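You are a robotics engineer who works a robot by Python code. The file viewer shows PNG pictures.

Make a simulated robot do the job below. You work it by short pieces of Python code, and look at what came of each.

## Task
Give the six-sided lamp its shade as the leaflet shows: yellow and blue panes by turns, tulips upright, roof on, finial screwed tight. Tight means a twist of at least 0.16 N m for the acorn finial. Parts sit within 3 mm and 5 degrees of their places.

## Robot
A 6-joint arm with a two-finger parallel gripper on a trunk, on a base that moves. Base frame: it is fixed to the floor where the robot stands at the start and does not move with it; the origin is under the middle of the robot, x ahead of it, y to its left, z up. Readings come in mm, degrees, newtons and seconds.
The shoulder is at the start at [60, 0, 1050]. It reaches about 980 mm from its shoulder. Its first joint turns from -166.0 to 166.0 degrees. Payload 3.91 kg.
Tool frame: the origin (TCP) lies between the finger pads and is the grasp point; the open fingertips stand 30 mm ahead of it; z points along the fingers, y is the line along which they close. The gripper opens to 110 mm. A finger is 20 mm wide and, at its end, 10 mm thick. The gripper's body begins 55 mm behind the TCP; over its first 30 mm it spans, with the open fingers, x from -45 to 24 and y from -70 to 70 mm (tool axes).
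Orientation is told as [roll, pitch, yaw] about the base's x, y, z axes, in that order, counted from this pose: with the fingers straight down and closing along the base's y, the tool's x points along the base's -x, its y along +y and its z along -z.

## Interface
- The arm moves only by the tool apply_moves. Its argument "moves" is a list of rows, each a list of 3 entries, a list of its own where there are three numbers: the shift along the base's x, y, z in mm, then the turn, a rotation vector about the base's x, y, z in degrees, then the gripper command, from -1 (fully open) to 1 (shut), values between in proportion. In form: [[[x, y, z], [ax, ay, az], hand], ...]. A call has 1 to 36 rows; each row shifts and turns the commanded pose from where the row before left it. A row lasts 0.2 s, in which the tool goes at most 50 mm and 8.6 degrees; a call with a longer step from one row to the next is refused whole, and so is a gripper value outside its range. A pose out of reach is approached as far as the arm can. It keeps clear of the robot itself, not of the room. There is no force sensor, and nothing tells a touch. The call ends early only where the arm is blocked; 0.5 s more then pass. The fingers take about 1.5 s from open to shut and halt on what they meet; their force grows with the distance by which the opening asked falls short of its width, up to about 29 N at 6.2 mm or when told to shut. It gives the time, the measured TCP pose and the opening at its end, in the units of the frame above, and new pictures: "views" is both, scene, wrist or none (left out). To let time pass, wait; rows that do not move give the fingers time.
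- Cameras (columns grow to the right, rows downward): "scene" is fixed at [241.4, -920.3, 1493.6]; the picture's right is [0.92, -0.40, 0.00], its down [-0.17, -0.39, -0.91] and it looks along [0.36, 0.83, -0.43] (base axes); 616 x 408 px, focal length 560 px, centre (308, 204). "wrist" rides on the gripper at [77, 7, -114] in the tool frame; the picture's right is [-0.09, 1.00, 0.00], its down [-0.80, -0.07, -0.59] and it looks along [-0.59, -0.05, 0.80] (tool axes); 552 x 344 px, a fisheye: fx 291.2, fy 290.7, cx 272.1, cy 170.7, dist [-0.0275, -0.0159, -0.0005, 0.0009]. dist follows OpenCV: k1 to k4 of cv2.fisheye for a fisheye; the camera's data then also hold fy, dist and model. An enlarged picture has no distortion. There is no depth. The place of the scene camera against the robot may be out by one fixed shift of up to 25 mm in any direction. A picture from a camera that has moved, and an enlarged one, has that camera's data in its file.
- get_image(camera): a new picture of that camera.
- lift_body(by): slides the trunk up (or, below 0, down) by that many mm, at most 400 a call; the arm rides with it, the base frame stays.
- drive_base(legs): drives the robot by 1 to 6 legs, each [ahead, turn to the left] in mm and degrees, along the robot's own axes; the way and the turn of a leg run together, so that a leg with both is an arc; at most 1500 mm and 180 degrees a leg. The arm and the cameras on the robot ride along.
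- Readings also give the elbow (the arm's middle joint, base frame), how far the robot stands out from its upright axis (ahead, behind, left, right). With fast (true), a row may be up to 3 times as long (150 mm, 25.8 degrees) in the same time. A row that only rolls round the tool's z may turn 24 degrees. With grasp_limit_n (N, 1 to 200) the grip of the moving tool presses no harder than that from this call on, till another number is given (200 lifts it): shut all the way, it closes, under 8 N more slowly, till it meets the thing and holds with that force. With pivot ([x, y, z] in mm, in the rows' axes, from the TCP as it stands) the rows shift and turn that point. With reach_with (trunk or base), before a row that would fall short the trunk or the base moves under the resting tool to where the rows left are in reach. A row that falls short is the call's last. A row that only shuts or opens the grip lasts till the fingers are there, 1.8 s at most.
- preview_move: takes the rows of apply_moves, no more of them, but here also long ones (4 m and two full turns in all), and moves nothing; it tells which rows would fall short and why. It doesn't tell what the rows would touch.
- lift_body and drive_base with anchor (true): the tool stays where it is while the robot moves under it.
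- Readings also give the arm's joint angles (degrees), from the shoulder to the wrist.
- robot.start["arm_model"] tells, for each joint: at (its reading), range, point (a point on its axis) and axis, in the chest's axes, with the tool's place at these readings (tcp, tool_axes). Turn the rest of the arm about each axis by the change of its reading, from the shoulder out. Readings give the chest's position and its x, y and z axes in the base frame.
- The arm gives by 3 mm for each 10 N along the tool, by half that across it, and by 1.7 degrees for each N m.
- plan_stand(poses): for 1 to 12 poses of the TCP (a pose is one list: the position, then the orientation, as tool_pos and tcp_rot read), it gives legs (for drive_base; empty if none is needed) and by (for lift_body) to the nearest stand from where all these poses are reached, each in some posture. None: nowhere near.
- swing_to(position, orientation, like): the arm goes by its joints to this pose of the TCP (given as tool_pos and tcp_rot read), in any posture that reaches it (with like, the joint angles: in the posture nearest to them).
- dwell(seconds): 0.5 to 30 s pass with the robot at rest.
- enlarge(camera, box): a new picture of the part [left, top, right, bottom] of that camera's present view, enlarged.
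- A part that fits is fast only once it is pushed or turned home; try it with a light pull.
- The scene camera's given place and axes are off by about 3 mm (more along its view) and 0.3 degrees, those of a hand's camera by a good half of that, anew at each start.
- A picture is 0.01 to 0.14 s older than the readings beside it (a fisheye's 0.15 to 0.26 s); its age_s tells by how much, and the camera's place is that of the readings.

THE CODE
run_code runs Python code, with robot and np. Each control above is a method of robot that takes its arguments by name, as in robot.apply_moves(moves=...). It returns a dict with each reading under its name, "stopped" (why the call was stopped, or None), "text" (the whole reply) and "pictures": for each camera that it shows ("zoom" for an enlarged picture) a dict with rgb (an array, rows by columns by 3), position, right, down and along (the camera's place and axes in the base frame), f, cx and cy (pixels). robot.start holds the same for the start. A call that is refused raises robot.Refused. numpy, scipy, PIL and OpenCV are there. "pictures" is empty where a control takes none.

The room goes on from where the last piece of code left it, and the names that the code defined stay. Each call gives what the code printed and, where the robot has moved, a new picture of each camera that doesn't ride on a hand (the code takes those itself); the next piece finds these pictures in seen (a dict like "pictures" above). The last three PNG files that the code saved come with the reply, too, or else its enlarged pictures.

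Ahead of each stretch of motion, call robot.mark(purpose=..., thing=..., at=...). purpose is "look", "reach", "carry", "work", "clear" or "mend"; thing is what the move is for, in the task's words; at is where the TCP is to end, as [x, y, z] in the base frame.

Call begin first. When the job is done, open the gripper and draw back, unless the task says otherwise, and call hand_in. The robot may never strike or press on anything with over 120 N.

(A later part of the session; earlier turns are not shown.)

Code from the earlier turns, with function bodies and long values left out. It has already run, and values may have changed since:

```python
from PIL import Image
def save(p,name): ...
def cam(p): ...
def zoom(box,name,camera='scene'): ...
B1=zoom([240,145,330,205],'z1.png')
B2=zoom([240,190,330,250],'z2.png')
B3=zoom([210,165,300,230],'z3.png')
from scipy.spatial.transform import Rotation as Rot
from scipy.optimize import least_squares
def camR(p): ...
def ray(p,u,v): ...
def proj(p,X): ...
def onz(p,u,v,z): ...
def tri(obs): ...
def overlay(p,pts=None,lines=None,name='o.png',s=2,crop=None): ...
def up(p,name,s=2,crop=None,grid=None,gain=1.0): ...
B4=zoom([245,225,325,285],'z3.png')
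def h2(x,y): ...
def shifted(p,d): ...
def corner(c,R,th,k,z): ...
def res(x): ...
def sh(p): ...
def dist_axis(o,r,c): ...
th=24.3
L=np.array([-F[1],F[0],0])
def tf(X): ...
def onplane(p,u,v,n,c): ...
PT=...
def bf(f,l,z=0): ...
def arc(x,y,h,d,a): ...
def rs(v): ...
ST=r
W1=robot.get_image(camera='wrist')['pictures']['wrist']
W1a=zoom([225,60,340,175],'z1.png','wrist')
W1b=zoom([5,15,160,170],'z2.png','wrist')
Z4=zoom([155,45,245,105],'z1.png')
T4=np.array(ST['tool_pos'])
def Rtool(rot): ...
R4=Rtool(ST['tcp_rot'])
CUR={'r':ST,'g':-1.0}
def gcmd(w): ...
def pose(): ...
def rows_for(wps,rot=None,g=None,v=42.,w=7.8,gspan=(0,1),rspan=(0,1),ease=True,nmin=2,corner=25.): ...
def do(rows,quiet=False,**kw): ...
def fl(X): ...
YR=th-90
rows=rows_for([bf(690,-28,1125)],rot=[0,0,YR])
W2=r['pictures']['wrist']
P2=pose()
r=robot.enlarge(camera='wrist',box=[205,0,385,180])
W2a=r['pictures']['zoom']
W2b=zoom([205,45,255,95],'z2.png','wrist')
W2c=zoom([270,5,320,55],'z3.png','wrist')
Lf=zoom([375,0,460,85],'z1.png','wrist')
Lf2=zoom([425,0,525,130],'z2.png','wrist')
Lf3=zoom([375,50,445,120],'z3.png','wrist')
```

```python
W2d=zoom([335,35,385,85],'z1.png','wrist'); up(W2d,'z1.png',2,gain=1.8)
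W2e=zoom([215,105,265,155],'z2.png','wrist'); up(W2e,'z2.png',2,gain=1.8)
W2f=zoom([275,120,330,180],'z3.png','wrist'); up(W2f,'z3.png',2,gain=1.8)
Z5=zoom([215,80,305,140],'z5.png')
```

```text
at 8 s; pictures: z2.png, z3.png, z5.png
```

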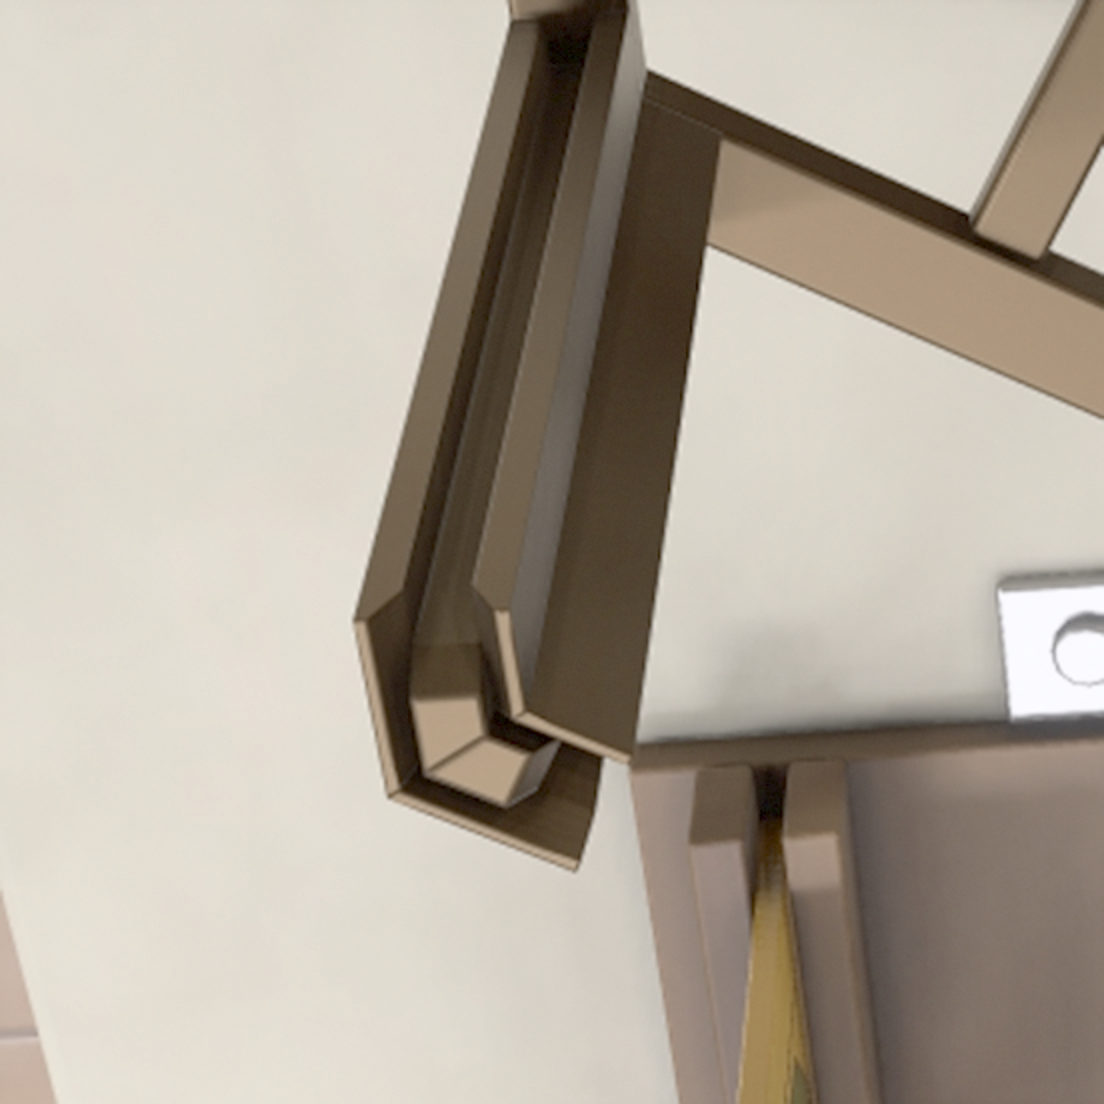

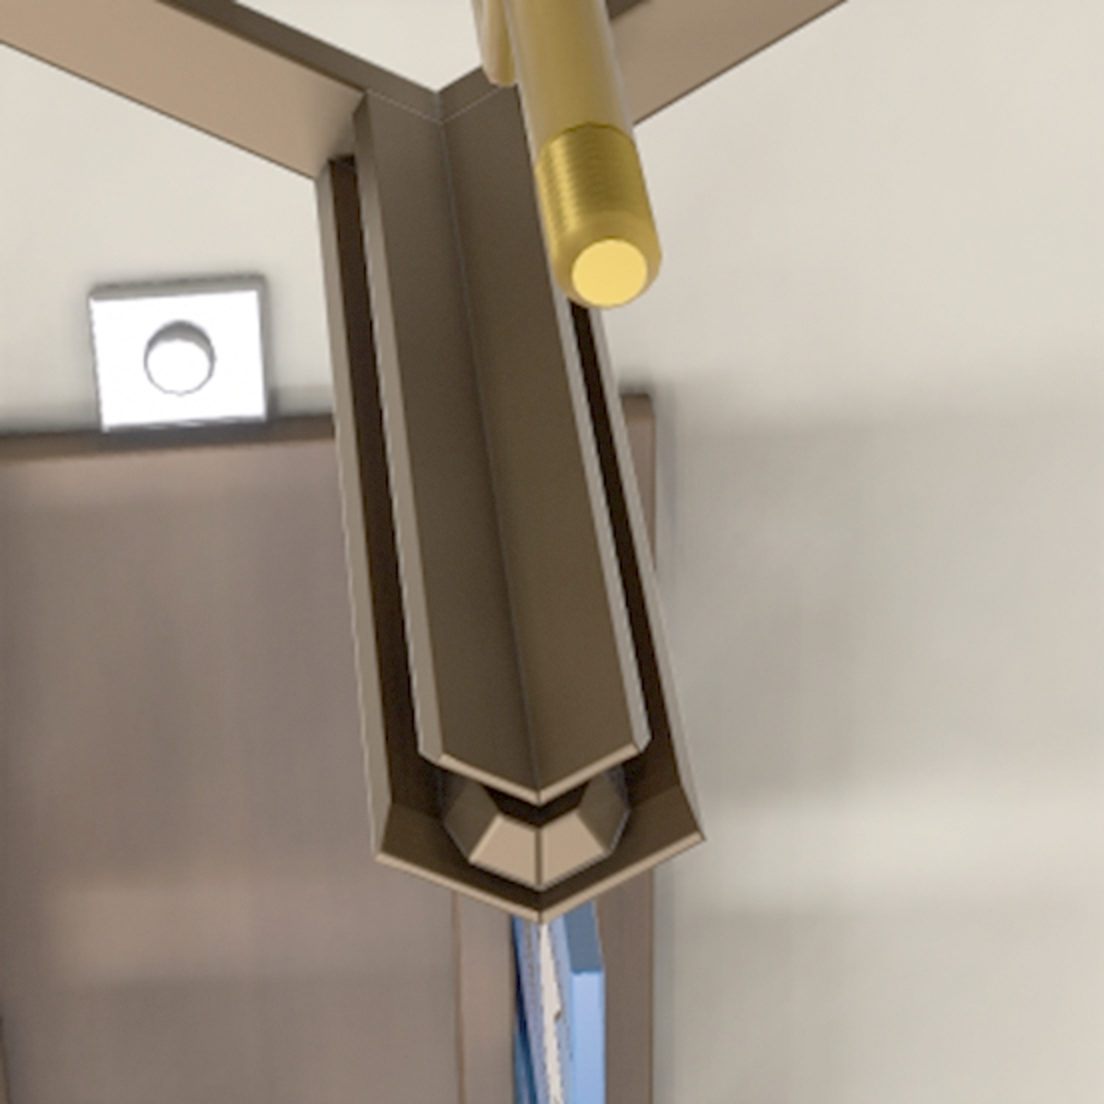

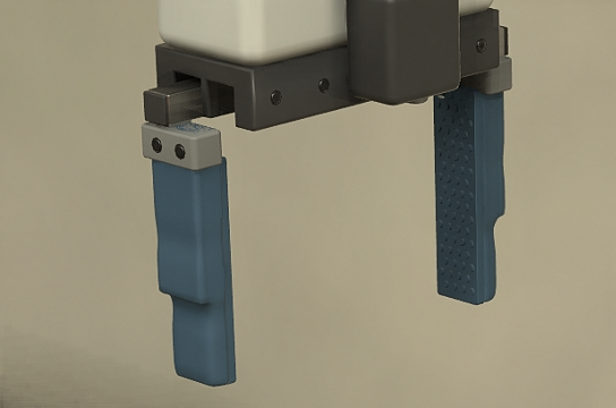

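```python
Fa=zoom([140,105,195,160],'z1.png','wrist'); Fb=zoom([355,90,410,145],'z2.png','wrist')
T2,rot2=P2; R2t=Rtool(rot2)
pts=[T2+R2t@[a,b,c] for a in(-10,10) for b in(-65,-54.9,54.9,65) for c in (30,)]
overlay(Fa,pts,name='z1.png'); overlay(Fb,pts,name='z2.png'); overlay(sh(Z5),pts,name='z3.png')
print(R2t.T@(W2['position']-T2), R2t.T@camR(W2).T)
print(R4.T@(W1['position']-T4), R4.T@camR(W1).T)
print(proj(Fa,pts)*2+.5,proj(Fb,pts)*2+.5)
```

```text
[  77.56    5.6  -114.56] [[-0.09 -0.8  -0.59]
 [ 1.   -0.07 -0.05]
 [ 0.   -0.59  0.8 ]]
[  77.61    6.04 -114.24] [[-0.09 -0.8  -0.59]
 [ 1.   -0.07 -0.05]
 [ 0.   -0.59  0.81]]
[[ 639.85  882.97]
 [ 877.37  865.56]
 [3555.29  669.26]
 [3810.78  650.54]
 [ 484.31  450.74]
 [ 738.97  430.64]
 [3618.07  203.32]
 [3893.52  181.57]] [[-2659.75  1123.77]
 [-2422.23  1106.36]
 [  255.69   910.06]
 [  511.18   891.34]
 [-2815.29   691.54]
 [-2560.63   671.44]
 [  318.47   444.12]
 [  593.92   422.37]]
at 8 s; pictures: z1.png, z2.png, z3.png
```

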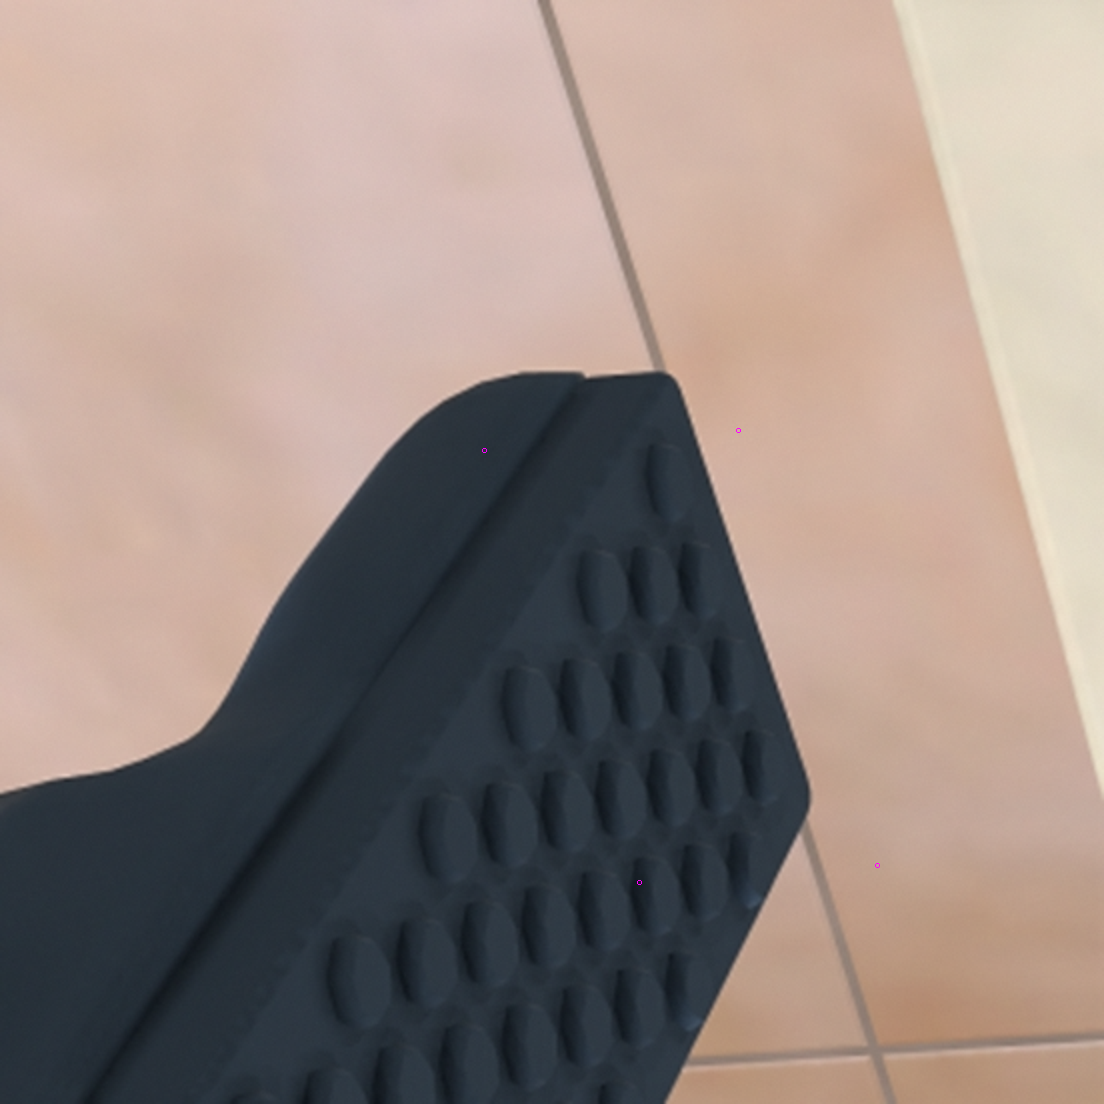

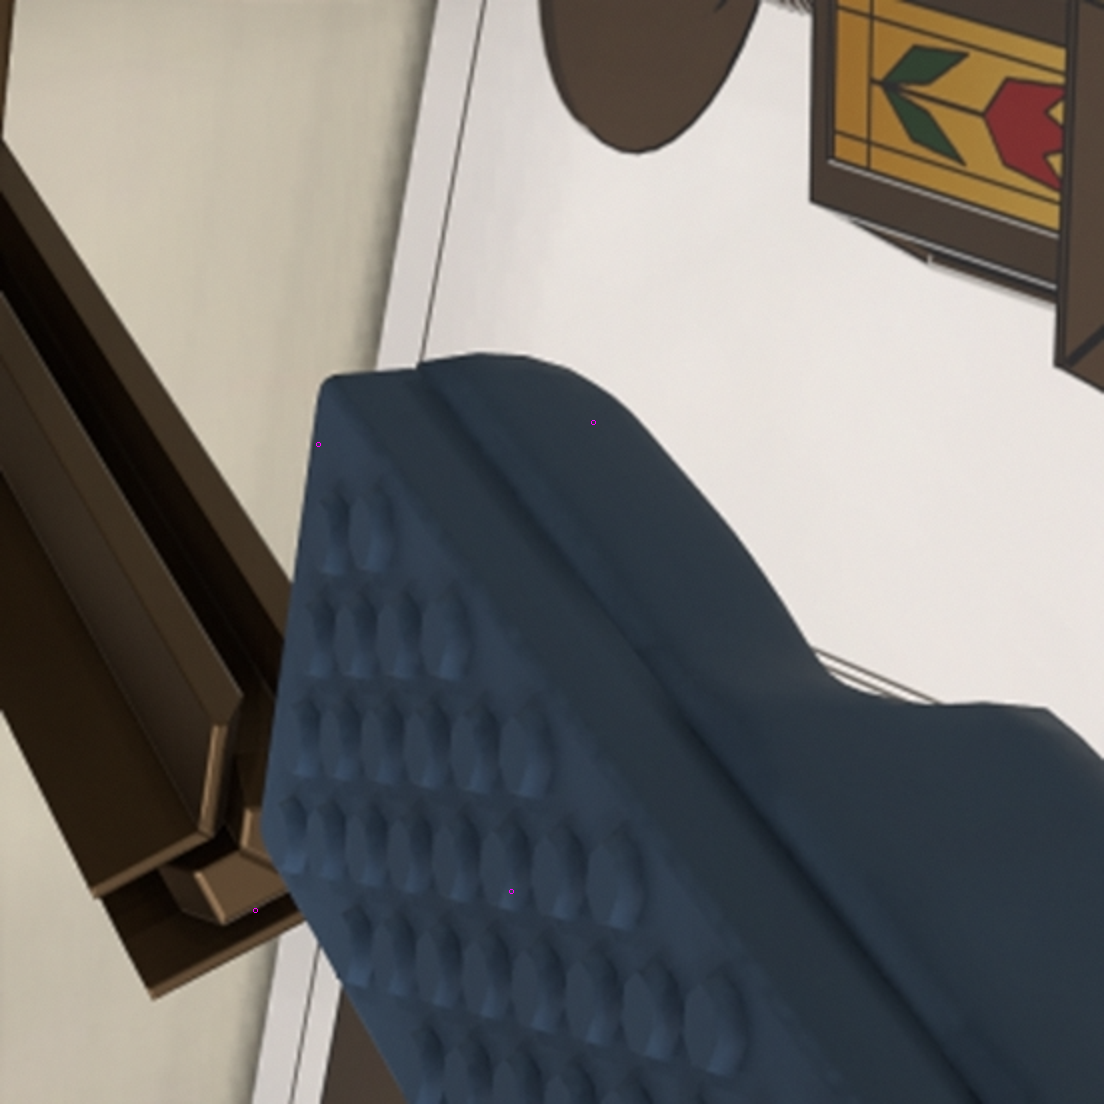

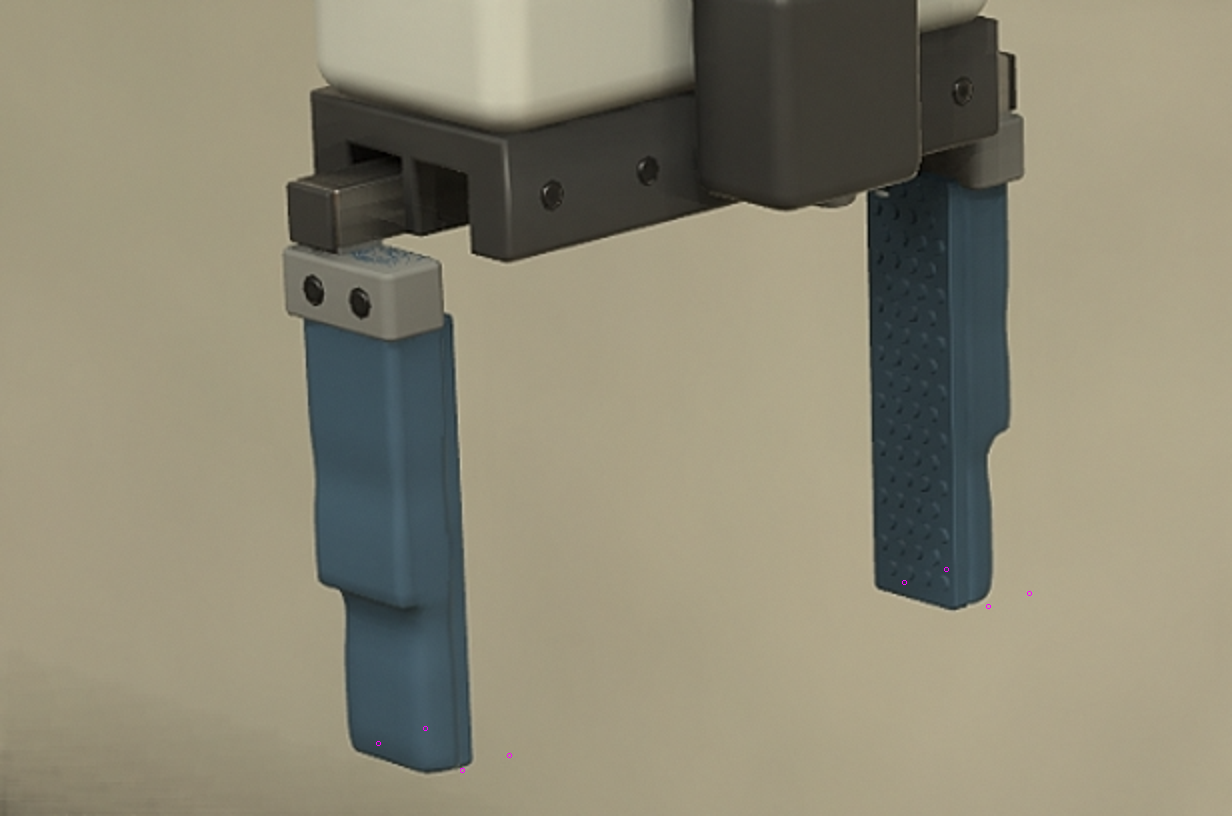

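```python
CAMT=np.array([77.5,5.9,-114.3]); CAMR=None
Rm=(R2t.T@camR(W2).T+R4.T@camR(W1).T)/2; U_,_,V_=np.linalg.svd(Rm); CAMR=U_@V_   # camera axes (cols) in tool frame, as reported
def toolof(p):
    Rt=camR(p).T@CAMR.T; return np.array(p['position'])-Rt@CAMT,Rt
PRI={}   # name:(init,sigma or None)
def par(n,v,s=None): PRI[n]=(float(v),s)
for a in 'xyz':
    par('wt'+a,0,2.0); par('wr'+a,0,0.2); par('sr'+a,0,0.3); par('st'+a,0,15)
for n,v in dict(cx=670.7,cy=237.9,th=174.3,R=85.7,zt=986.6,zr=875.7,zb=869.6,zrod=1042,Ri=72,hg=27).items(): par(n,v)
par('pad',0,0.7); par('tip',30,0.7); par('fw',10,0.3)
def fixcam(p,P,view=None):
    q=dict(p); Rc=camR(p).T
    if abs(p['position'][1]+920.3)<1:
        q['position']=np.array(p['position'])+[P['stx'],P['sty'],P['stz']]
        Rc=Rot.from_rotvec([P['srx'],P['sry'],P['srz']],degrees=True).as_matrix()@Rc
    else:
        T,Rt=toolof(p)
        if view is not None and view+'x' in P:
            T=T+[P[view+'x'],P[view+'y'],P[view+'z']]; Rt=Rot.from_rotvec([P[view+'a'],P[view+'b'],P[view+'c']],degrees=True).as_matrix()@Rt
        q['position']=T+Rt@(CAMT+[P['wtx'],P['wty'],P['wtz']])
        Rc=Rt@Rot.from_rotvec([P['wrx'],P['wry'],P['wrz']],degrees=True).as_matrix()@CAMR
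    q['right'],q['down'],q['along']=Rc.T
    return q
def newview(v,s=0.25,sa=0.05):
    for a in 'xyz': par(v+a,0,s)
    for a in 'abc': par(v+a,0,sa)
def vtool(p,P,view):
    T,Rt=toolof(p)
    if view is not None and view+'x' in P:
        T=T+[P[view+'x'],P[view+'y'],P[view+'z']]; Rt=Rot.from_rotvec([P[view+'a'],P[view+'b'],P[view+'c']],degrees=True).as_matrix()@Rt
    return T,Rt
OBS=[]
def ob(p,view,fn,xy,sig=1.0,tag=''): OBS.append((p,view,fn,np.array(h2(*xy))+0.5,sig,tag))
def oc(k,z,Rn='R'): return lambda P: corner((P['cx'],P['cy']),P[Rn],P['th'],k,P[z])
def fe(k,sgn,Rn='R',z='zt'):
    def f(P):
        a=np.radians(P['th']+60*k+30*sgn); n=np.array([np.cos(a),np.sin(a),0]); t=np.array([-n[1],n[0],0])
        return np.array([P['cx'],P['cy'],P[z]])+n*P[Rn]*np.cos(np.pi/6)-sgn*t*P['hg']
    return f
rod=lambda P: np.array([P['cx'],P['cy'],P['zrod']])
for k,q in {0:(132,424),1:(476,577),2:(961,505)}.items(): ob(B2,None,oc(k,'zr'),q,1,'s')
for k,q in {0:(133,455),1:(477,610),2:(962,535),3:(1061,322)}.items(): ob(B2,None,oc(k,'zb'),q,1,'s')
for k,q in {0:(99,449),1:(456,587),2:(963,519),3:(1064,331),4:(710,213),5:(248,265)}.items(): ob(B1,None,oc(k,'zt'),q,1,'s')
ob(B1,None,rod,(584,83),1,'srod')
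newview('v1'); newview('v2')
for p,k,o,em,ep,i,im,ip in [(W2c,5,(566,202),(804,338),(333,381),(571,478),(700,547),(440,571)),(W2b,0,(322,481),(511,334),(370,724),(527,573),(628,497),(546,710)),
      (W2e,1,(388,797),(354,621),(577,871),(527,710),(510,607),(633,754)),(W2f,2,(541,924),(375,860),(705,839),(539,790),(443,753),(633,742))]:
    ob(p,'v2',oc(k,'zt'),o,1.5,'w'); ob(p,'v2',fe(k,-1),em,1.5,'w'); ob(p,'v2',fe(k,1),ep,1.5,'w')
    ob(p,'v2',oc(k,'zt','Ri'),i,1.5,'wi'); ob(p,'v2',fe(k,-1,'Ri'),im,1.5,'wi'); ob(p,'v2',fe(k,1,'Ri'),ip,1.5,'wi')
ob(W2f,'v2',rod,(609,272),1.5,'wrod'); ob(W2a,'v2',oc(4,'zt'),(1003,419),1,'w'); ob(W2c,'v2',oc(5,'zb'),(449,61),2,'wb')
ob(W2b,'v2',fe(1,-1,'R','zr'),(690,958),2,'wr'); ob(W2b,'v2',fe(1,-1,'Ri','zr'),(803,950),2,'wr'); ob(W2f,'v2',oc(2,'zr','Ri'),(441,124),2,'wr'); ob(W2f,'v2',oc(2,'zb','Ri'),(438,92),2,'wr')
ob(W1b,'v1',rod,(458,1000),1,'1'); ob(W1b,'v1',oc(5,'zb'),(809,886),1,'1'); ob(W1b,'v1',oc(0,'zb'),(696,772),1,'1'); ob(W1b,'v1',oc(4,'zb'),(801,984),1,'1')
def fing(p,view,sx,sy,w=109.8):
    def f(P):
        T,Rt=vtool(p,P,view); return T+Rt@[sx*P['fw'],sy*(w/2+P['pad']),P['tip']]
    return f
ob(Fa,'v2',fing(W2,'v2',1,-1),(677,371),3,'f'); ob(Fa,'v2',fing(W2,'v2',-1,-1),(814,803),3,'f')
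ob(Fb,'v2',fing(W2,'v2',1,1),(320,377),3,'f'); ob(Fb,'v2',fing(W2,'v2',-1,1),(259,839),3,'f')
ob(Z5,None,fing(W2,'v2',1,1),(875,590),1.2,'sf'); ob(Z5,None,fing(W2,'v2',-1,1),(955,611),1.2,'sf'); ob(Z5,None,fing(W2,'v2',-1,-1),(473,765),1.2,'sf')
ob(Z4,None,fing(W1,'v1',1,1),(393,662),1.2,'sf'); ob(Z4,None,fing(W1,'v1',-1,1),(476,644),1.2,'sf'); ob(Z4,None,fing(W1,'v1',1,-1),(748,763),1.2,'sf')
# roof
for n,v in dict(rx=717,ry=595,rth=205,rR=113,rz=750,rzt=795).items(): par(n,v)
rc=lambda k: (lambda P: corner((P['rx'],P['ry']),P['rR'],P['rth'],k,P['rz']))
for k,q in {0:(511,89),1:(64,426),2:(162,889),3:(605,1046),4:(1020,805),5:(1027,319)}.items(): ob(W1a,'v1',rc(k),q,1.5,'roof')
rh=lambda P: np.array([P['rx'],P['ry'],P['rzt']])
ob(W1a,'v1',rh,(571,719),1,'roofh'); ob(B1,None,rh,(224,602),1,'sroofh')
ob(B3,None,rc(5),(195,424),1.5,'sroof'); ob(B3,None,rc(0),(281,620),1.5,'sroof')
PAR={}
def solve(show=True):
    names=list(PRI); x0=np.array([PAR.get(n,PRI[n][0]) for n in names])
    def rs(x,split=False):
        P=dict(zip(names,x)); out=[]; cache={}
        for p,v,fn,q,sg,tag in OBS:
            key=(id(p),v)
            if key not in cache: cache[key]=fixcam(p,P,v)
            out.append((proj(cache[key],fn(P))[0]-q)/sg)
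        if split: return out
        return np.r_[np.concatenate(out),[(P[n]-PRI[n][0])/PRI[n][1] for n in names if PRI[n][1]]]
    s=least_squares(rs,x0,loss='soft_l1',f_scale=2.0,x_scale='jac'); PAR.update(zip(names,s.x))
    cov=np.linalg.pinv(s.jac.T@s.jac); sd=np.sqrt(np.diag(cov))
    if show:
        print(' '.join(f'{n}={v:.2f}({e:.2f})' for n,v,e in zip(names,s.x,sd) if show=='all' or not n.startswith('v')))
        o=rs(s.x,True); print('rms',np.sqrt(np.mean(np.concatenate(o)**2)),'big:',[(i,OBS[i][5],np.round(e,1).tolist()) for i,e in enumerate(o) if np.abs(e).max()>2.2])
    return PAR
solve('all'); print(tf([PAR['cx'],PAR['cy'],0]))
```

```text
wtx=-1.43(0.34) wrx=-0.05(0.07) srx=-0.14(0.08) stx=-7.90(2.85) wty=0.11(0.27) wry=-0.19(0.07) sry=0.23(0.06) sty=-3.52(3.15) wtz=-1.72(0.79) wrz=-0.30(0.09) srz=-0.19(0.09) stz=-0.69(2.68) cx=676.57(0.35) cy=236.03(0.36) th=173.77(0.10) R=87.72(0.26) zt=984.87(0.85) zr=871.44(1.06) zb=864.95(1.07) zrod=1041.62(0.81) Ri=74.97(0.23) hg=29.29(0.10) pad=1.43(0.20) tip=30.20(0.68) fw=9.87(0.12) v1x=0.12(0.25) v1y=-0.01(0.25) v1z=0.15(0.24) v1a=-0.01(0.05) v1b=-0.02(0.05) v1c=-0.02(0.05) v2x=-0.12(0.25) v2y=0.01(0.25) v2z=-0.14(0.24) v2a=0.00(0.05) v2b=0.01(0.05) v2c=0.05(0.06) rx=723.82(0.86) ry=598.31(0.87) rth=204.99(0.16) rR=116.53(0.48) rz=745.72(1.62) rzt=788.67(1.52)
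rms 0.585705883591513 big: []
[713.76 -63.3    0.  ]
at 8 s; pictures: none, as the robot has not moved
```

```python
par('pw',65); par('pt',4,0.3); par('pz',856); par('pth',24,1)
init={'Y1':(633,-283),'Y2':(633,-365),'B3':(633,-447),'B1':(723,-283),'B2':(723,-365),'Y3':(723,-447)}
def pc(n,sl,sf):
    def f(P):
        a=np.radians(P['pth']); Fv=np.array([np.cos(a),np.sin(a),0]); Lv=np.array([-Fv[1],Fv[0],0])
        return bf(P[n+'f'],P[n+'l'],P['pz'])+sl*Lv*P['pw']/2+sf*Fv*P['pt']/2
    return f
for n,v in PT.items():
    par(n+'f',init[n][0]); par(n+'l',init[n][1])
    for q,(sl,sf) in zip(v[1:],[(1,-1),(-1,-1),(-1,1),(1,1)]): ob(v[0],None,pc(n,sl,sf),q,1,'sp')
ob(W2f,'v2',pc('B1',1,-1),(578,972),1.5,'wp'); ob(W2f,'v2',pc('B1',1,1),(604,970),1.5,'wp')
ob(W1b,'v1',pc('B3',-1,0),(84,849),1,'wp1'); ob(W1b,'v1',pc('Y3',-1,0),(224,968),1,'wp1')
solve()
def fx(p,v=None): return fixcam(p,PAR,v)
C=np.array([PAR['cx'],PAR['cy']])
o,r1=ray(fx(B4),*h2(214,490)); o,r2=ray(fx(B4),*h2(1021,465)); print(dist_axis(o,r1,C),dist_axis(o,r2,C))
for z in (735,740,745): print(z,np.linalg.norm(onz(fx(B4),*h2(617,727),z)[:2]-C))
```

```text
wtx=-1.47(0.31) wrx=-0.06(0.06) srx=-0.18(0.08) stx=-6.99(2.83) wty=0.15(0.24) wry=-0.17(0.06) sry=0.24(0.06) sty=-2.91(3.09) wtz=-1.78(0.79) wrz=-0.26(0.08) srz=-0.16(0.09) stz=0.09(2.66) cx=676.63(0.34) cy=236.10(0.36) th=173.78(0.10) R=87.70(0.25) zt=984.99(0.85) zr=871.58(1.06) zb=865.08(1.07) zrod=1041.74(0.80) Ri=74.96(0.23) hg=29.29(0.10) pad=1.44(0.19) tip=30.20(0.68) fw=9.86(0.12) rx=723.61(0.83) ry=597.99(0.73) rth=204.91(0.16) rR=116.49(0.46) rz=745.69(1.60) rzt=788.68(1.49) pw=66.19(0.25) pt=3.50(0.16) pz=854.04(1.11) pth=24.10(0.20) Y1f=636.70(0.70) Y1l=-291.18(0.93) Y2f=636.62(0.80) Y2l=-374.84(1.11) B3f=636.04(0.90) B3l=-458.65(1.32) B1f=727.60(0.63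) B1l=-292.13(0.97) B2f=727.13(0.79) B2l=-375.82(1.18) Y3f=726.85(0.89) Y3l=-459.65(1.39)
rms 0.5418539618296313 big: []
-76.40154775868142 75.77276093722404
735 70.50416351525458
740 78.21481000789564
745 85.9258205478486
at 8 s; pictures: none, as the robot has not moved
```

```python
YR=24.0-90
def pane_top(n): return bf(PAR[n+'f'],PAR[n+'l'],PAR['pz'])
t=pane_top('Y1')
rows=rows_for([bf(645,-265,1060),t+[0,0,52]],rot=[0,0,YR],g=gcmd(30),corner=70,gspan=(0,0.8))
r=do(rows,views='wrist'); W3=r['pictures']['wrist']; print(tf(t+[0,0,52]))
W3a=zoom([215,60,335,180],'z1.png','wrist')
def pane_lines(n,P=None):
    P=P or PAR
    q=[pc(n,*s)(P) for s in [(1,-1),(-1,-1),(-1,1),(1,1),(1,-1)]]
    return [q,[q[0],q[0]-[0,0,90]],[q[3],q[3]-[0,0,90]]]
overlay(fx(W3a),lines=pane_lines('Y1')+pane_lines('Y2'),name='z1.png'); up(W3,'w.png',2)
```

```text
t 10.8 tf [ 635.94 -289.66  906.7 ] rot [0.0, -0.1, -65.8] w 29.7 j [52.0, 23.5, 0.0, 123.5, -0.3, 32.8, 37.3] chest [269.0, 179.4, 1049.7] n 12
[ 636.7  -291.18  906.04]
at 11 s; pictures: scene, z1.png, w.png
```

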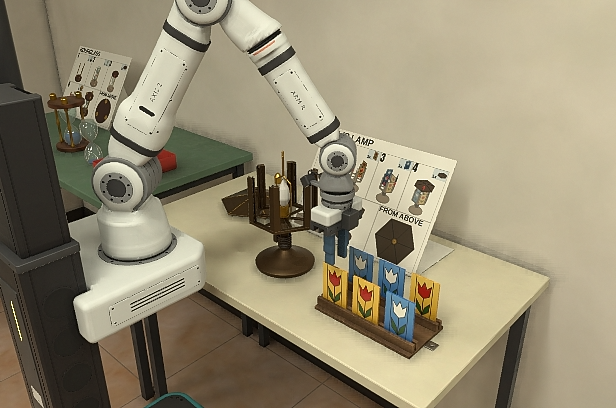

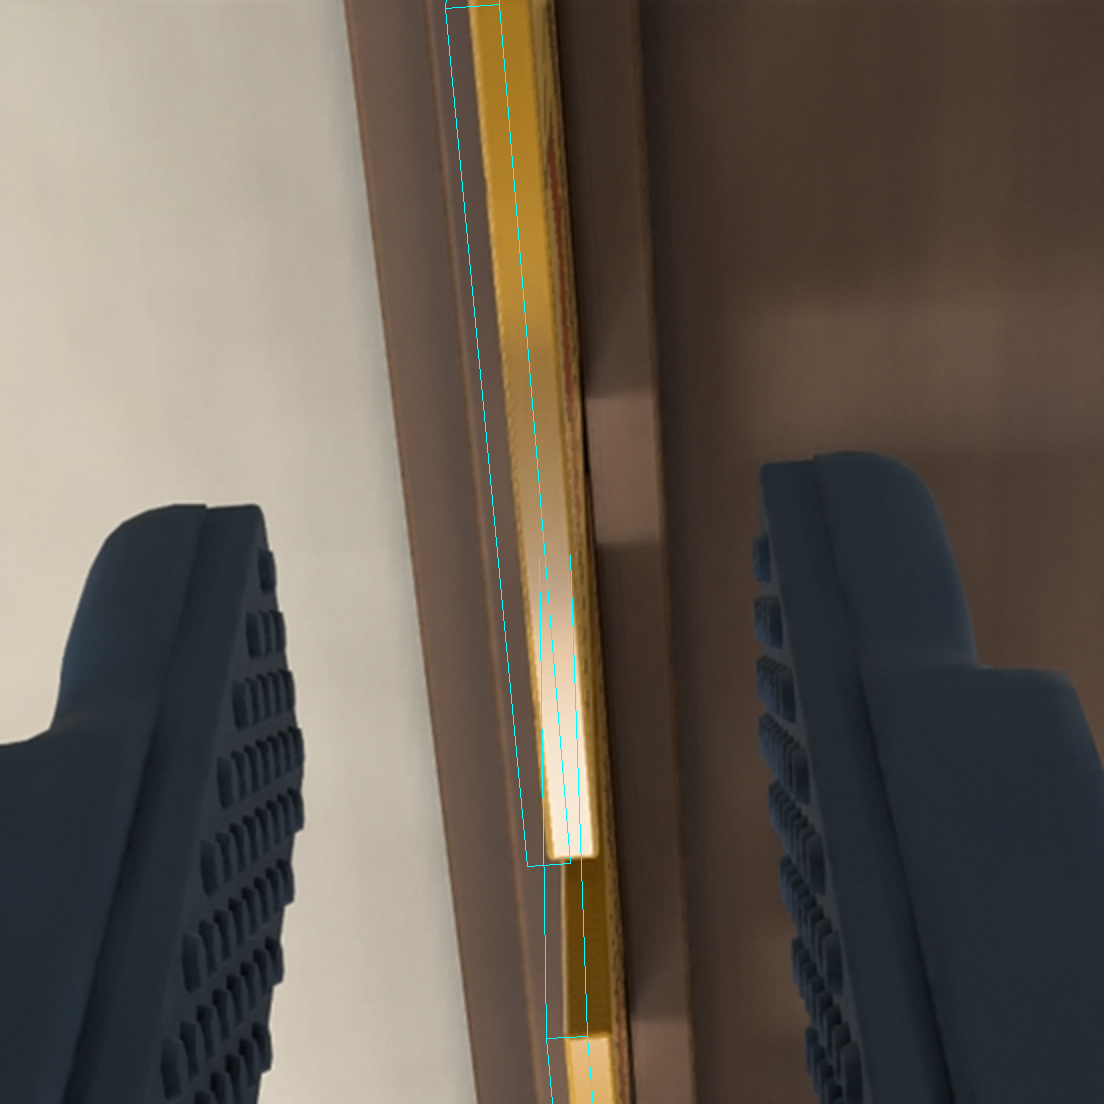

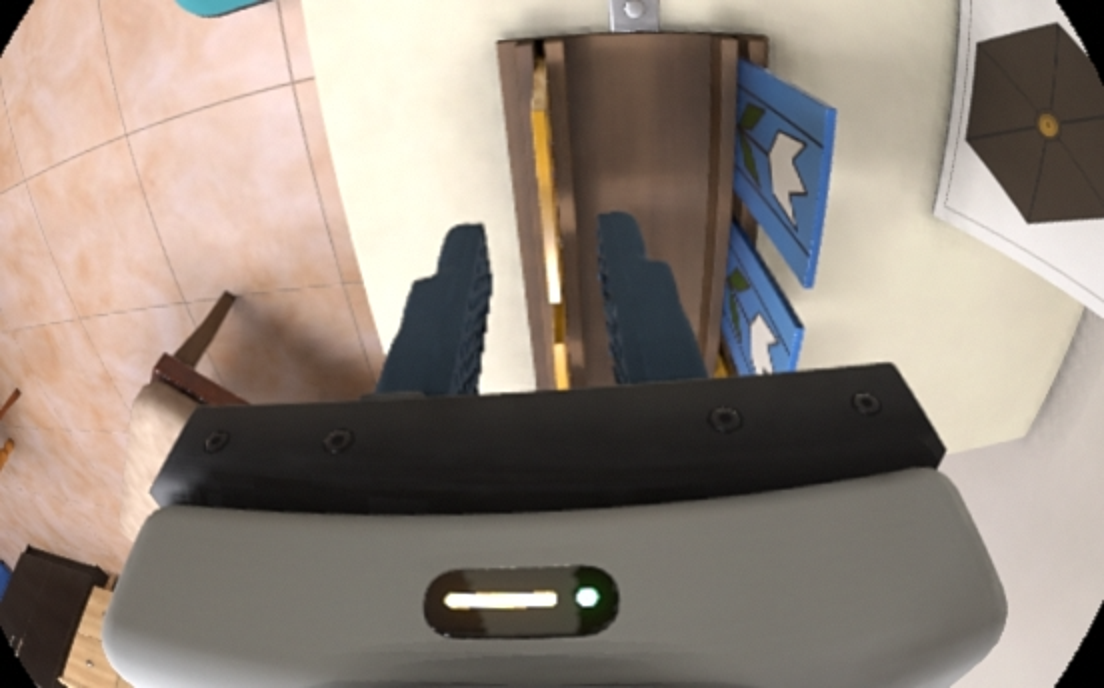

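```python
W3b=zoom([240,10,310,80],'z1.png','wrist'); up(W3b,'z1.png',2,gain=1.2)
W3c=zoom([335,25,480,185],'z2.png','wrist'); up(W3c,'z2.png',2,gain=1.2)
Z6=zoom([300,222,390,282],'z3.png'); up(Z6,'z3.png',2,gain=1.3)
```

```text
at 11 s; pictures: z1.png, z2.png, z3.png
```

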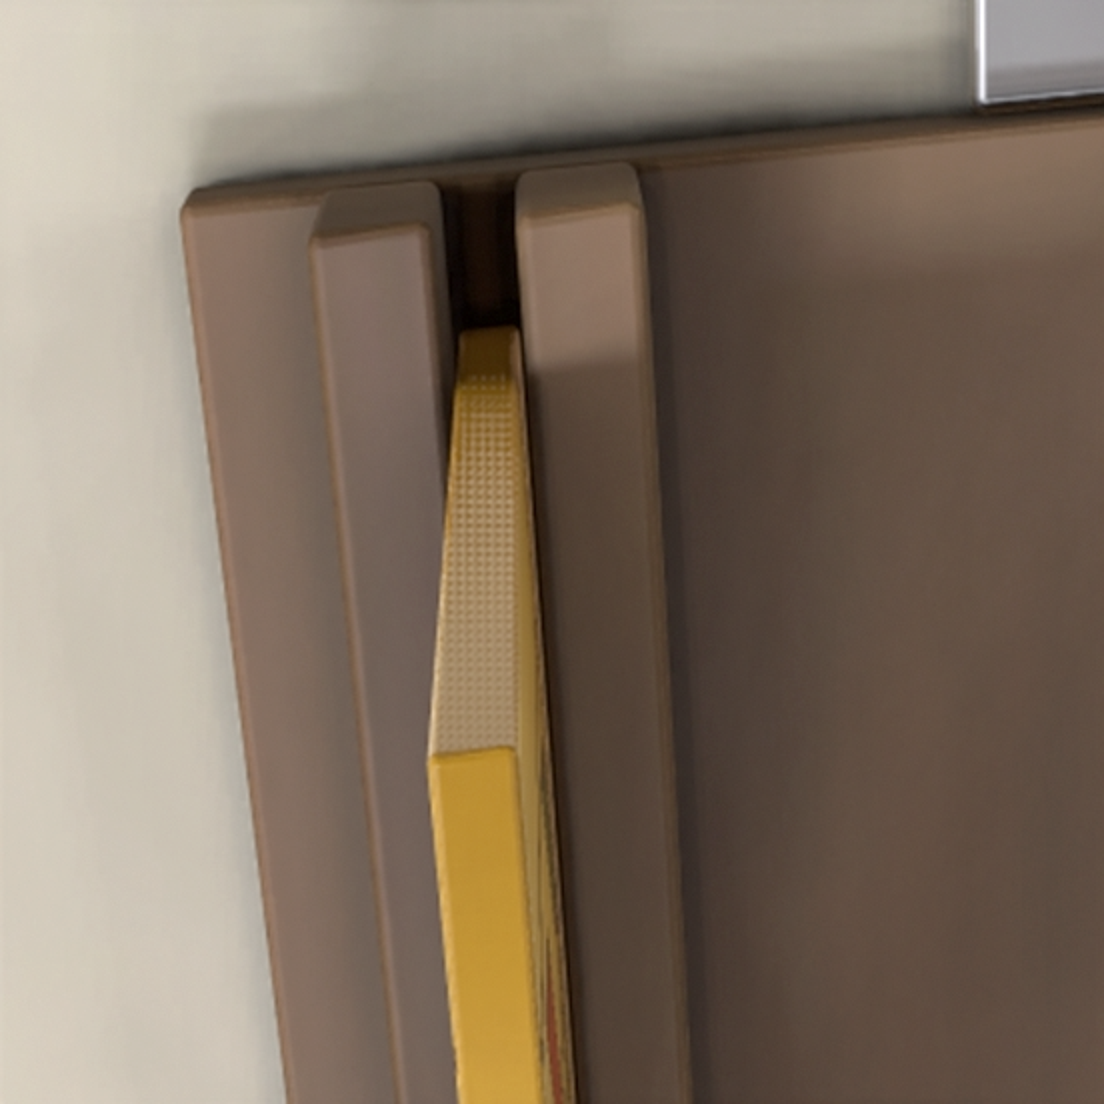

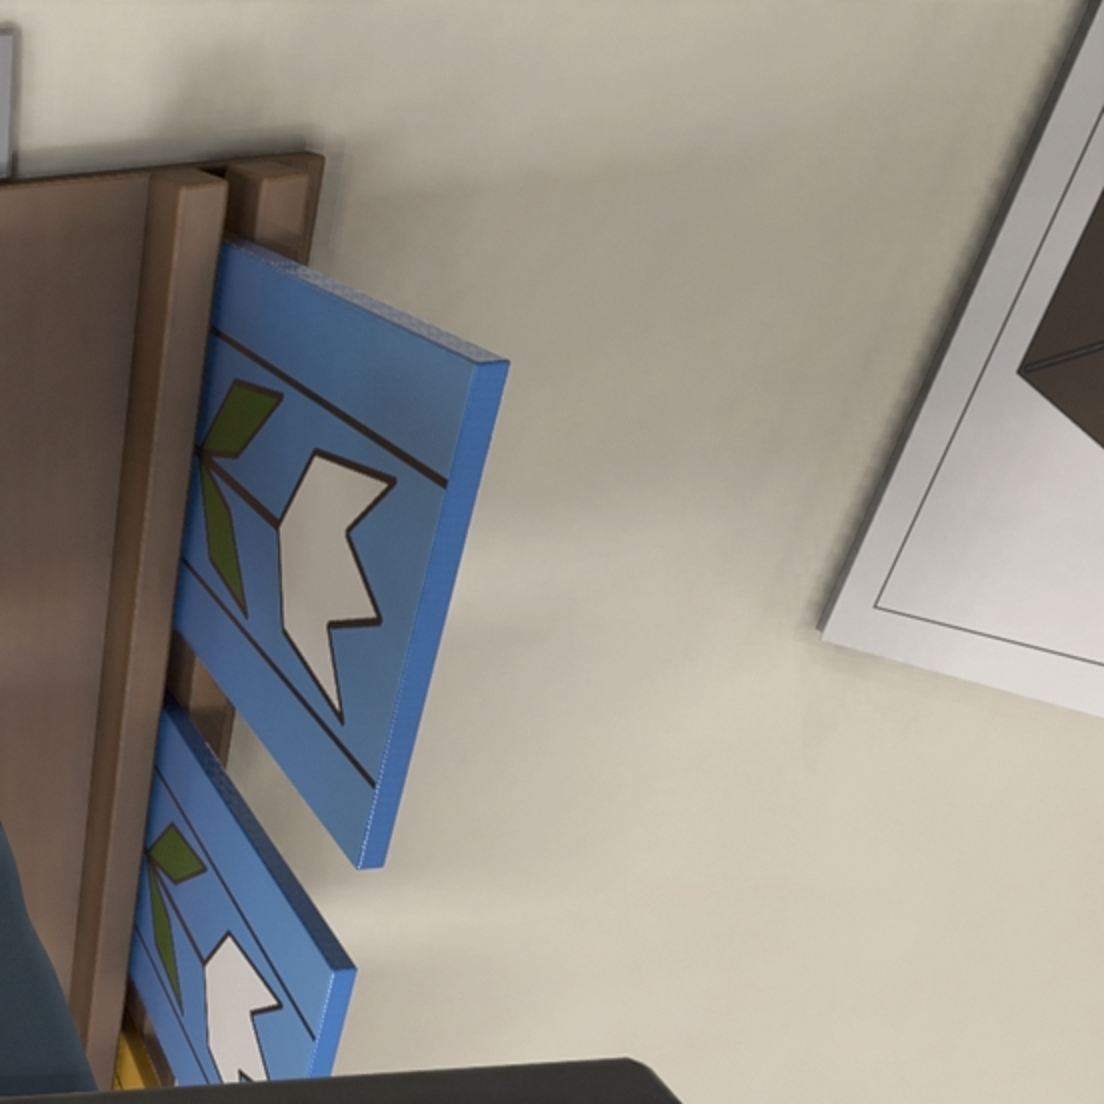

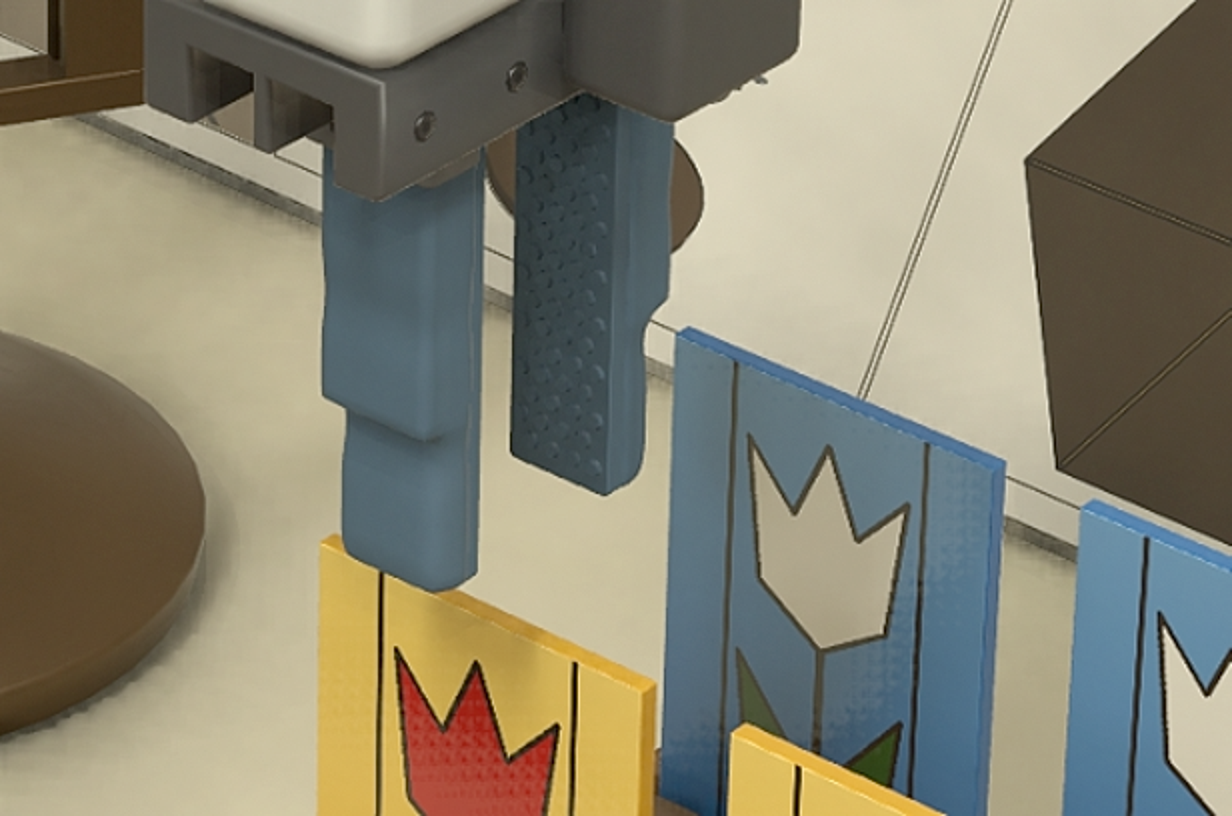

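```python
newview('v3')
ob(W3b,'v3',pc('Y1',1,-1),(428,755),2,'3'); ob(W3b,'v3',pc('Y1',1,1),(516,747),2,'3')
ob(W3a,'v3',pc('Y1',-1,-1),(547,860),1.5,'3'); ob(W3a,'v3',pc('Y1',-1,1),(596,857),1.5,'3')
ob(W3a,'v3',pc('Y2',1,-1),(566,1039),1.5,'3'); ob(W3a,'v3',pc('Y2',1,1),(609,1036),1.5,'3')
ob(W3c,'v3',pc('B1',1,-1),(474,363),1,'3'); ob(W3c,'v3',pc('B1',1,1),(510,360),1,'3'); ob(W3c,'v3',pc('B1',-1,-1),(358,869),1,'3'); ob(W3c,'v3',pc('B1',-1,1),(384,867),1,'3')
ob(W3c,'v3',pc('B2',1,-1),(333,970),1,'3'); ob(W3c,'v3',pc('B2',1,1),(357,968),1,'3')
ob(Z6,None,fing(W3,'v3',1,1,29.7),(510,454),1.2,'sf'); ob(Z6,None,fing(W3,'v3',-1,1,29.7),(606,497),1.2,'sf'); ob(Z6,None,fing(W3,'v3',-1,-1,29.7),(477,574),1.2,'sf')
ob(W3a,'v3',fing(W3,'v3',1,-1,29.7),(261,503),2,'f'); ob(W3a,'v3',fing(W3,'v3',1,1,29.7),(760,464),2,'f')
solve('all')
q=fx(W3b,'v3')
l0=PAR['Y1l']+PAR['pw']/2
print('bottom',tf(onplane(q,*h2(459,330),L,l0)),tf(onplane(q,*h2(516,326),L,l0)))
```

```text
wtx=-2.47(0.22) wrx=-0.02(0.06) srx=-0.07(0.07) stx=1.82(1.76) wty=0.19(0.21) wry=-0.12(0.06) sry=0.20(0.06) sty=5.02(1.08) wtz=-0.35(0.71) wrz=-0.28(0.07) srz=0.11(0.06) stz=-5.45(2.07) cx=676.55(0.21) cy=236.85(0.27) th=174.02(0.09) R=86.81(0.12) zt=986.28(0.71) zr=873.87(0.76) zb=867.45(0.76) zrod=1042.44(0.74) Ri=74.17(0.12) hg=28.98(0.06) pad=0.83(0.11) tip=30.05(0.66) fw=9.76(0.10) v1x=0.11(0.24) v1y=-0.23(0.28) v1z=0.11(0.23) v1a=-0.06(0.05) v1b=-0.02(0.05) v1c=-0.02(0.05) v2x=0.06(0.19) v2y=0.38(0.28) v2z=0.08(0.21) v2a=-0.01(0.04) v2b=-0.06(0.05) v2c=0.32(0.10) rx=721.62(0.66) ry=596.45(0.56) rth=205.00(0.15) rR=115.26(0.35) rz=749.51(1.17) rzt=792.26(1.11) pw=65.76(0.14) pt=3.62(0.11) pz=856.51(0.74) pth=24.26(0.13) Y1f=638.43(0.28) Y1l=-288.93(0.29) Y2f=638.37(0.35) Y2l=-372.24(0.37) B3f=638.14(0.48) B3l=-455.14(0.43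) B1f=728.74(0.33) B1l=-289.15(0.31) B2f=728.64(0.39) B2l=-372.34(0.38) Y3f=728.26(0.51) Y3l=-455.61(0.47) v3x=-0.18(0.25) v3y=-0.10(0.24) v3z=-0.20(0.25) v3a=0.02(0.05) v3b=0.02(0.05) v3c=-0.04(0.05)
rms 0.5970797933957086 big: []
bottom [ 636.62 -256.05  747.26] [ 640.47 -256.05  747.82]
at 11 s; pictures: none, as the robot has not moved
```

```python
PH=109.0; GR=20.0
YR=24.2-90
t=pane_top('Y1')+[0,0,30-GR]; print(tf(t))
rows=rows_for([t],rot=[0,0,YR],g=gcmd(16),v=16)
r=do(rows)
G1=zoom([240,60,320,170],'z1.png','wrist'); overlay(fx(G1),lines=pane_lines('Y1'),name='z1.png')
T_,R_=toolof(G1); print('tool from cam',tf(T_))
```

```text
[ 638.43 -288.93  866.51]
t 12.2 tf [ 640.53 -288.99  870.2 ] rot [0.0, -0.1, -65.8] w 15.8 j [51.4, 28.3, 0.0, 124.1, -0.3, 27.4, 38.0] chest [269.0, 179.4, 1049.7] n 4
tool from cam [ 640.84 -289.27  867.92]
at 12 s; pictures: scene, z1.png
```

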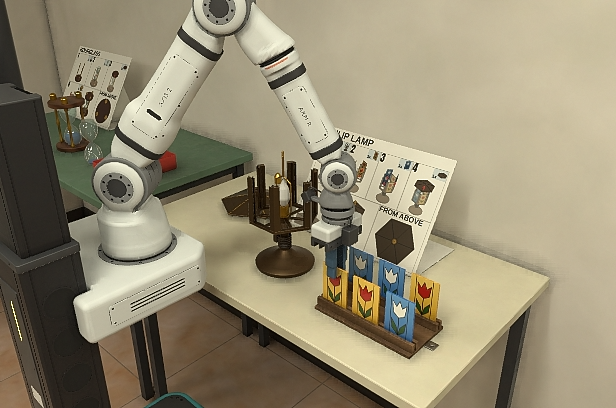

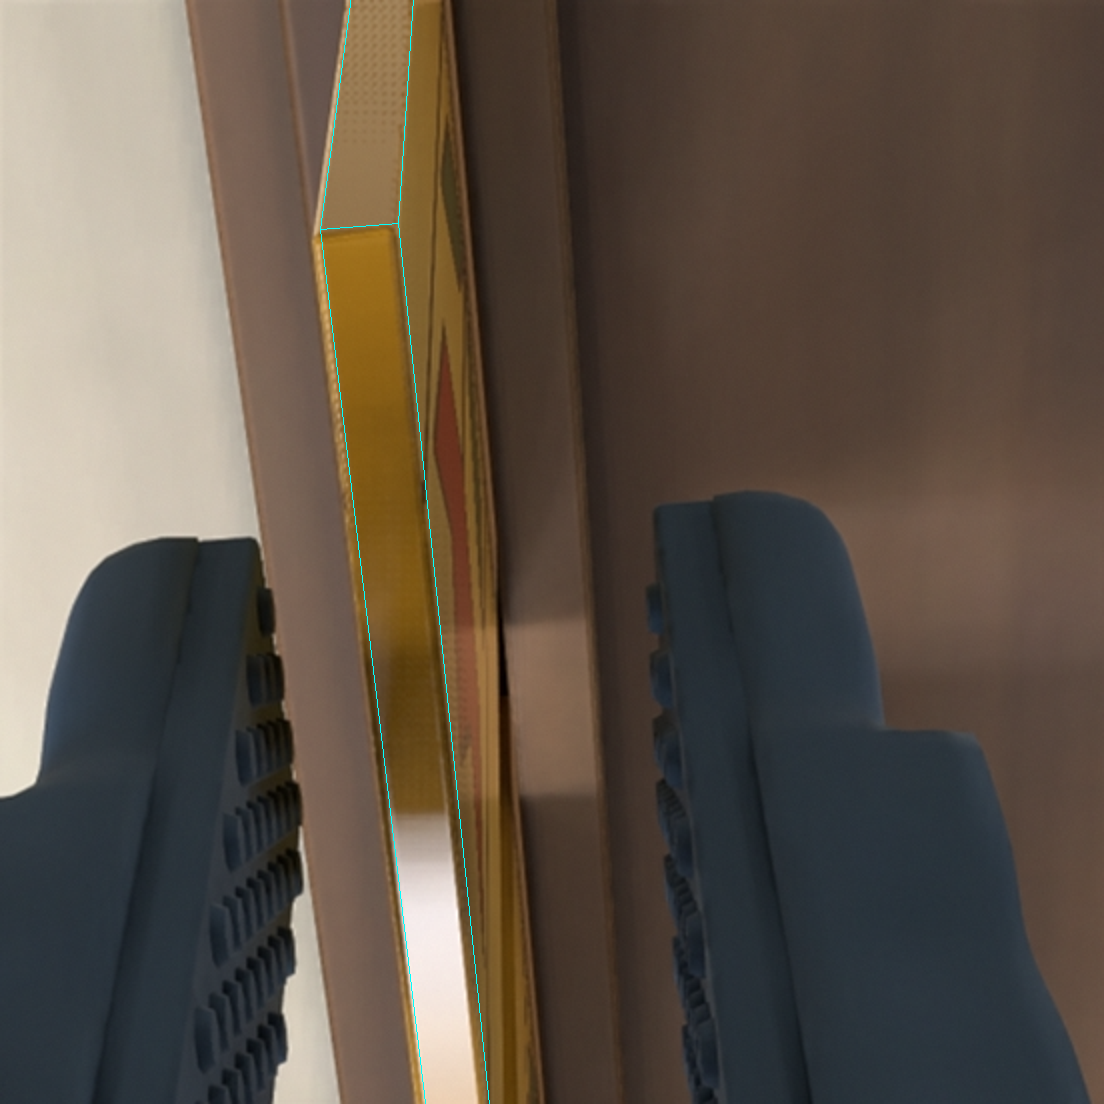

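```python
for n,p in dict(W1=W1,W1a=W1a,W2=W2,W2a=W2a,W3=W3,W3a=W3a,W3b=W3b,G1=G1).items():
    T_,R_=toolof(p); print(n,tf(T_),Rot.from_matrix(R_@np.diag([-1.,1,-1])).as_euler('xyz',degrees=True),p['age_s'])
r=robot.get_image(camera='wrist'); print(r['text'],r.keys()); print(tf(toolof(r['pictures']['wrist'])[0]))
print(robot.preview_move(moves=[[[0,0,0],[0,0,0],CUR['g']]]))
```

```text
W1 [ 715.85  240.97 1148.57] [ 0.02 -0.05 23.14] 0.217
W1a [ 715.85  240.97 1148.57] [ 0.02 -0.05 23.14] 0.217
W2 [ 689.76  -30.49 1123.33] [ -0.02   0.35 -65.94] 0.222
W2a [ 689.76  -30.49 1123.33] [ -0.02   0.35 -65.94] 0.222
W3 [ 637.4  -291.11  905.95] [ -0.02  -0.33 -65.8 ] 0.208
W3a [ 637.4  -291.11  905.95] [ -0.02  -0.33 -65.8 ] 0.208
W3b [ 637.4  -291.11  905.95] [ -0.02  -0.33 -65.8 ] 0.208
G1 [ 640.84 -289.27  867.92] [ -0.1  -0.3 -66. ] 0.219
taken dict_keys(['stopped', 'text', 'taken', 'pictures'])
[ 640.84 -289.27  867.92]
{'stopped': None, 'text': 'every row is in reach', 'every row is in reach': '', 'pictures': {}}
at 12 s; pictures: scene
```

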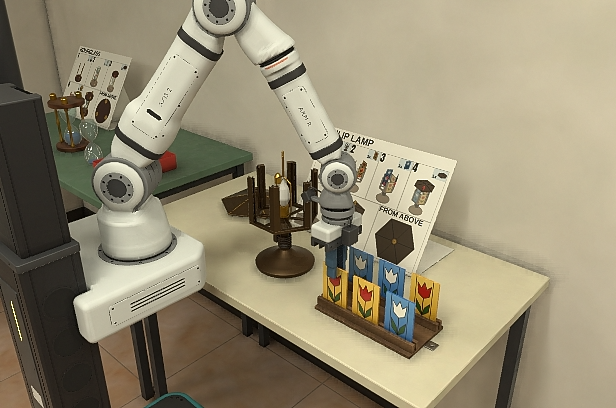

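```python
def snap():
    p=robot.get_image(camera='wrist')['pictures']['wrist']; CUR['p']=p; return p
def pose():
    p=snap(); T_,R_=toolof(p); return T_,Rot.from_matrix(R_@np.diag([-1.,1,-1])).as_euler('xyz',degrees=True)
def show():
    T_,e=pose(); print('settled',tf(T_),e); return T_,e
Z=[0.,0.,0.]
t=pane_top('Y1')+[0,0,30-GR]
rows=rows_for([t],rot=[0,0,YR],nmin=2)+[[Z,Z,1.0]]
r=do(rows,grasp_limit_n=14); show()
G1=zoom([240,60,320,170],'z1.png','wrist'); overlay(fx(G1),lines=pane_lines('Y1'),name='z1.png')
```

```text
t 13.8 tf [ 636.84 -287.43  866.  ] rot [0.3, -0.2, -65.5] w 3.3 j [51.8, 28.3, 0.0, 124.6, 0.1, 26.7, 36.7] chest [269.1, 179.3, 1049.7] n 3
settled [ 637.86 -287.7   866.89] [  0.19  -0.3  -65.44]
at 14 s; pictures: scene, z1.png
```

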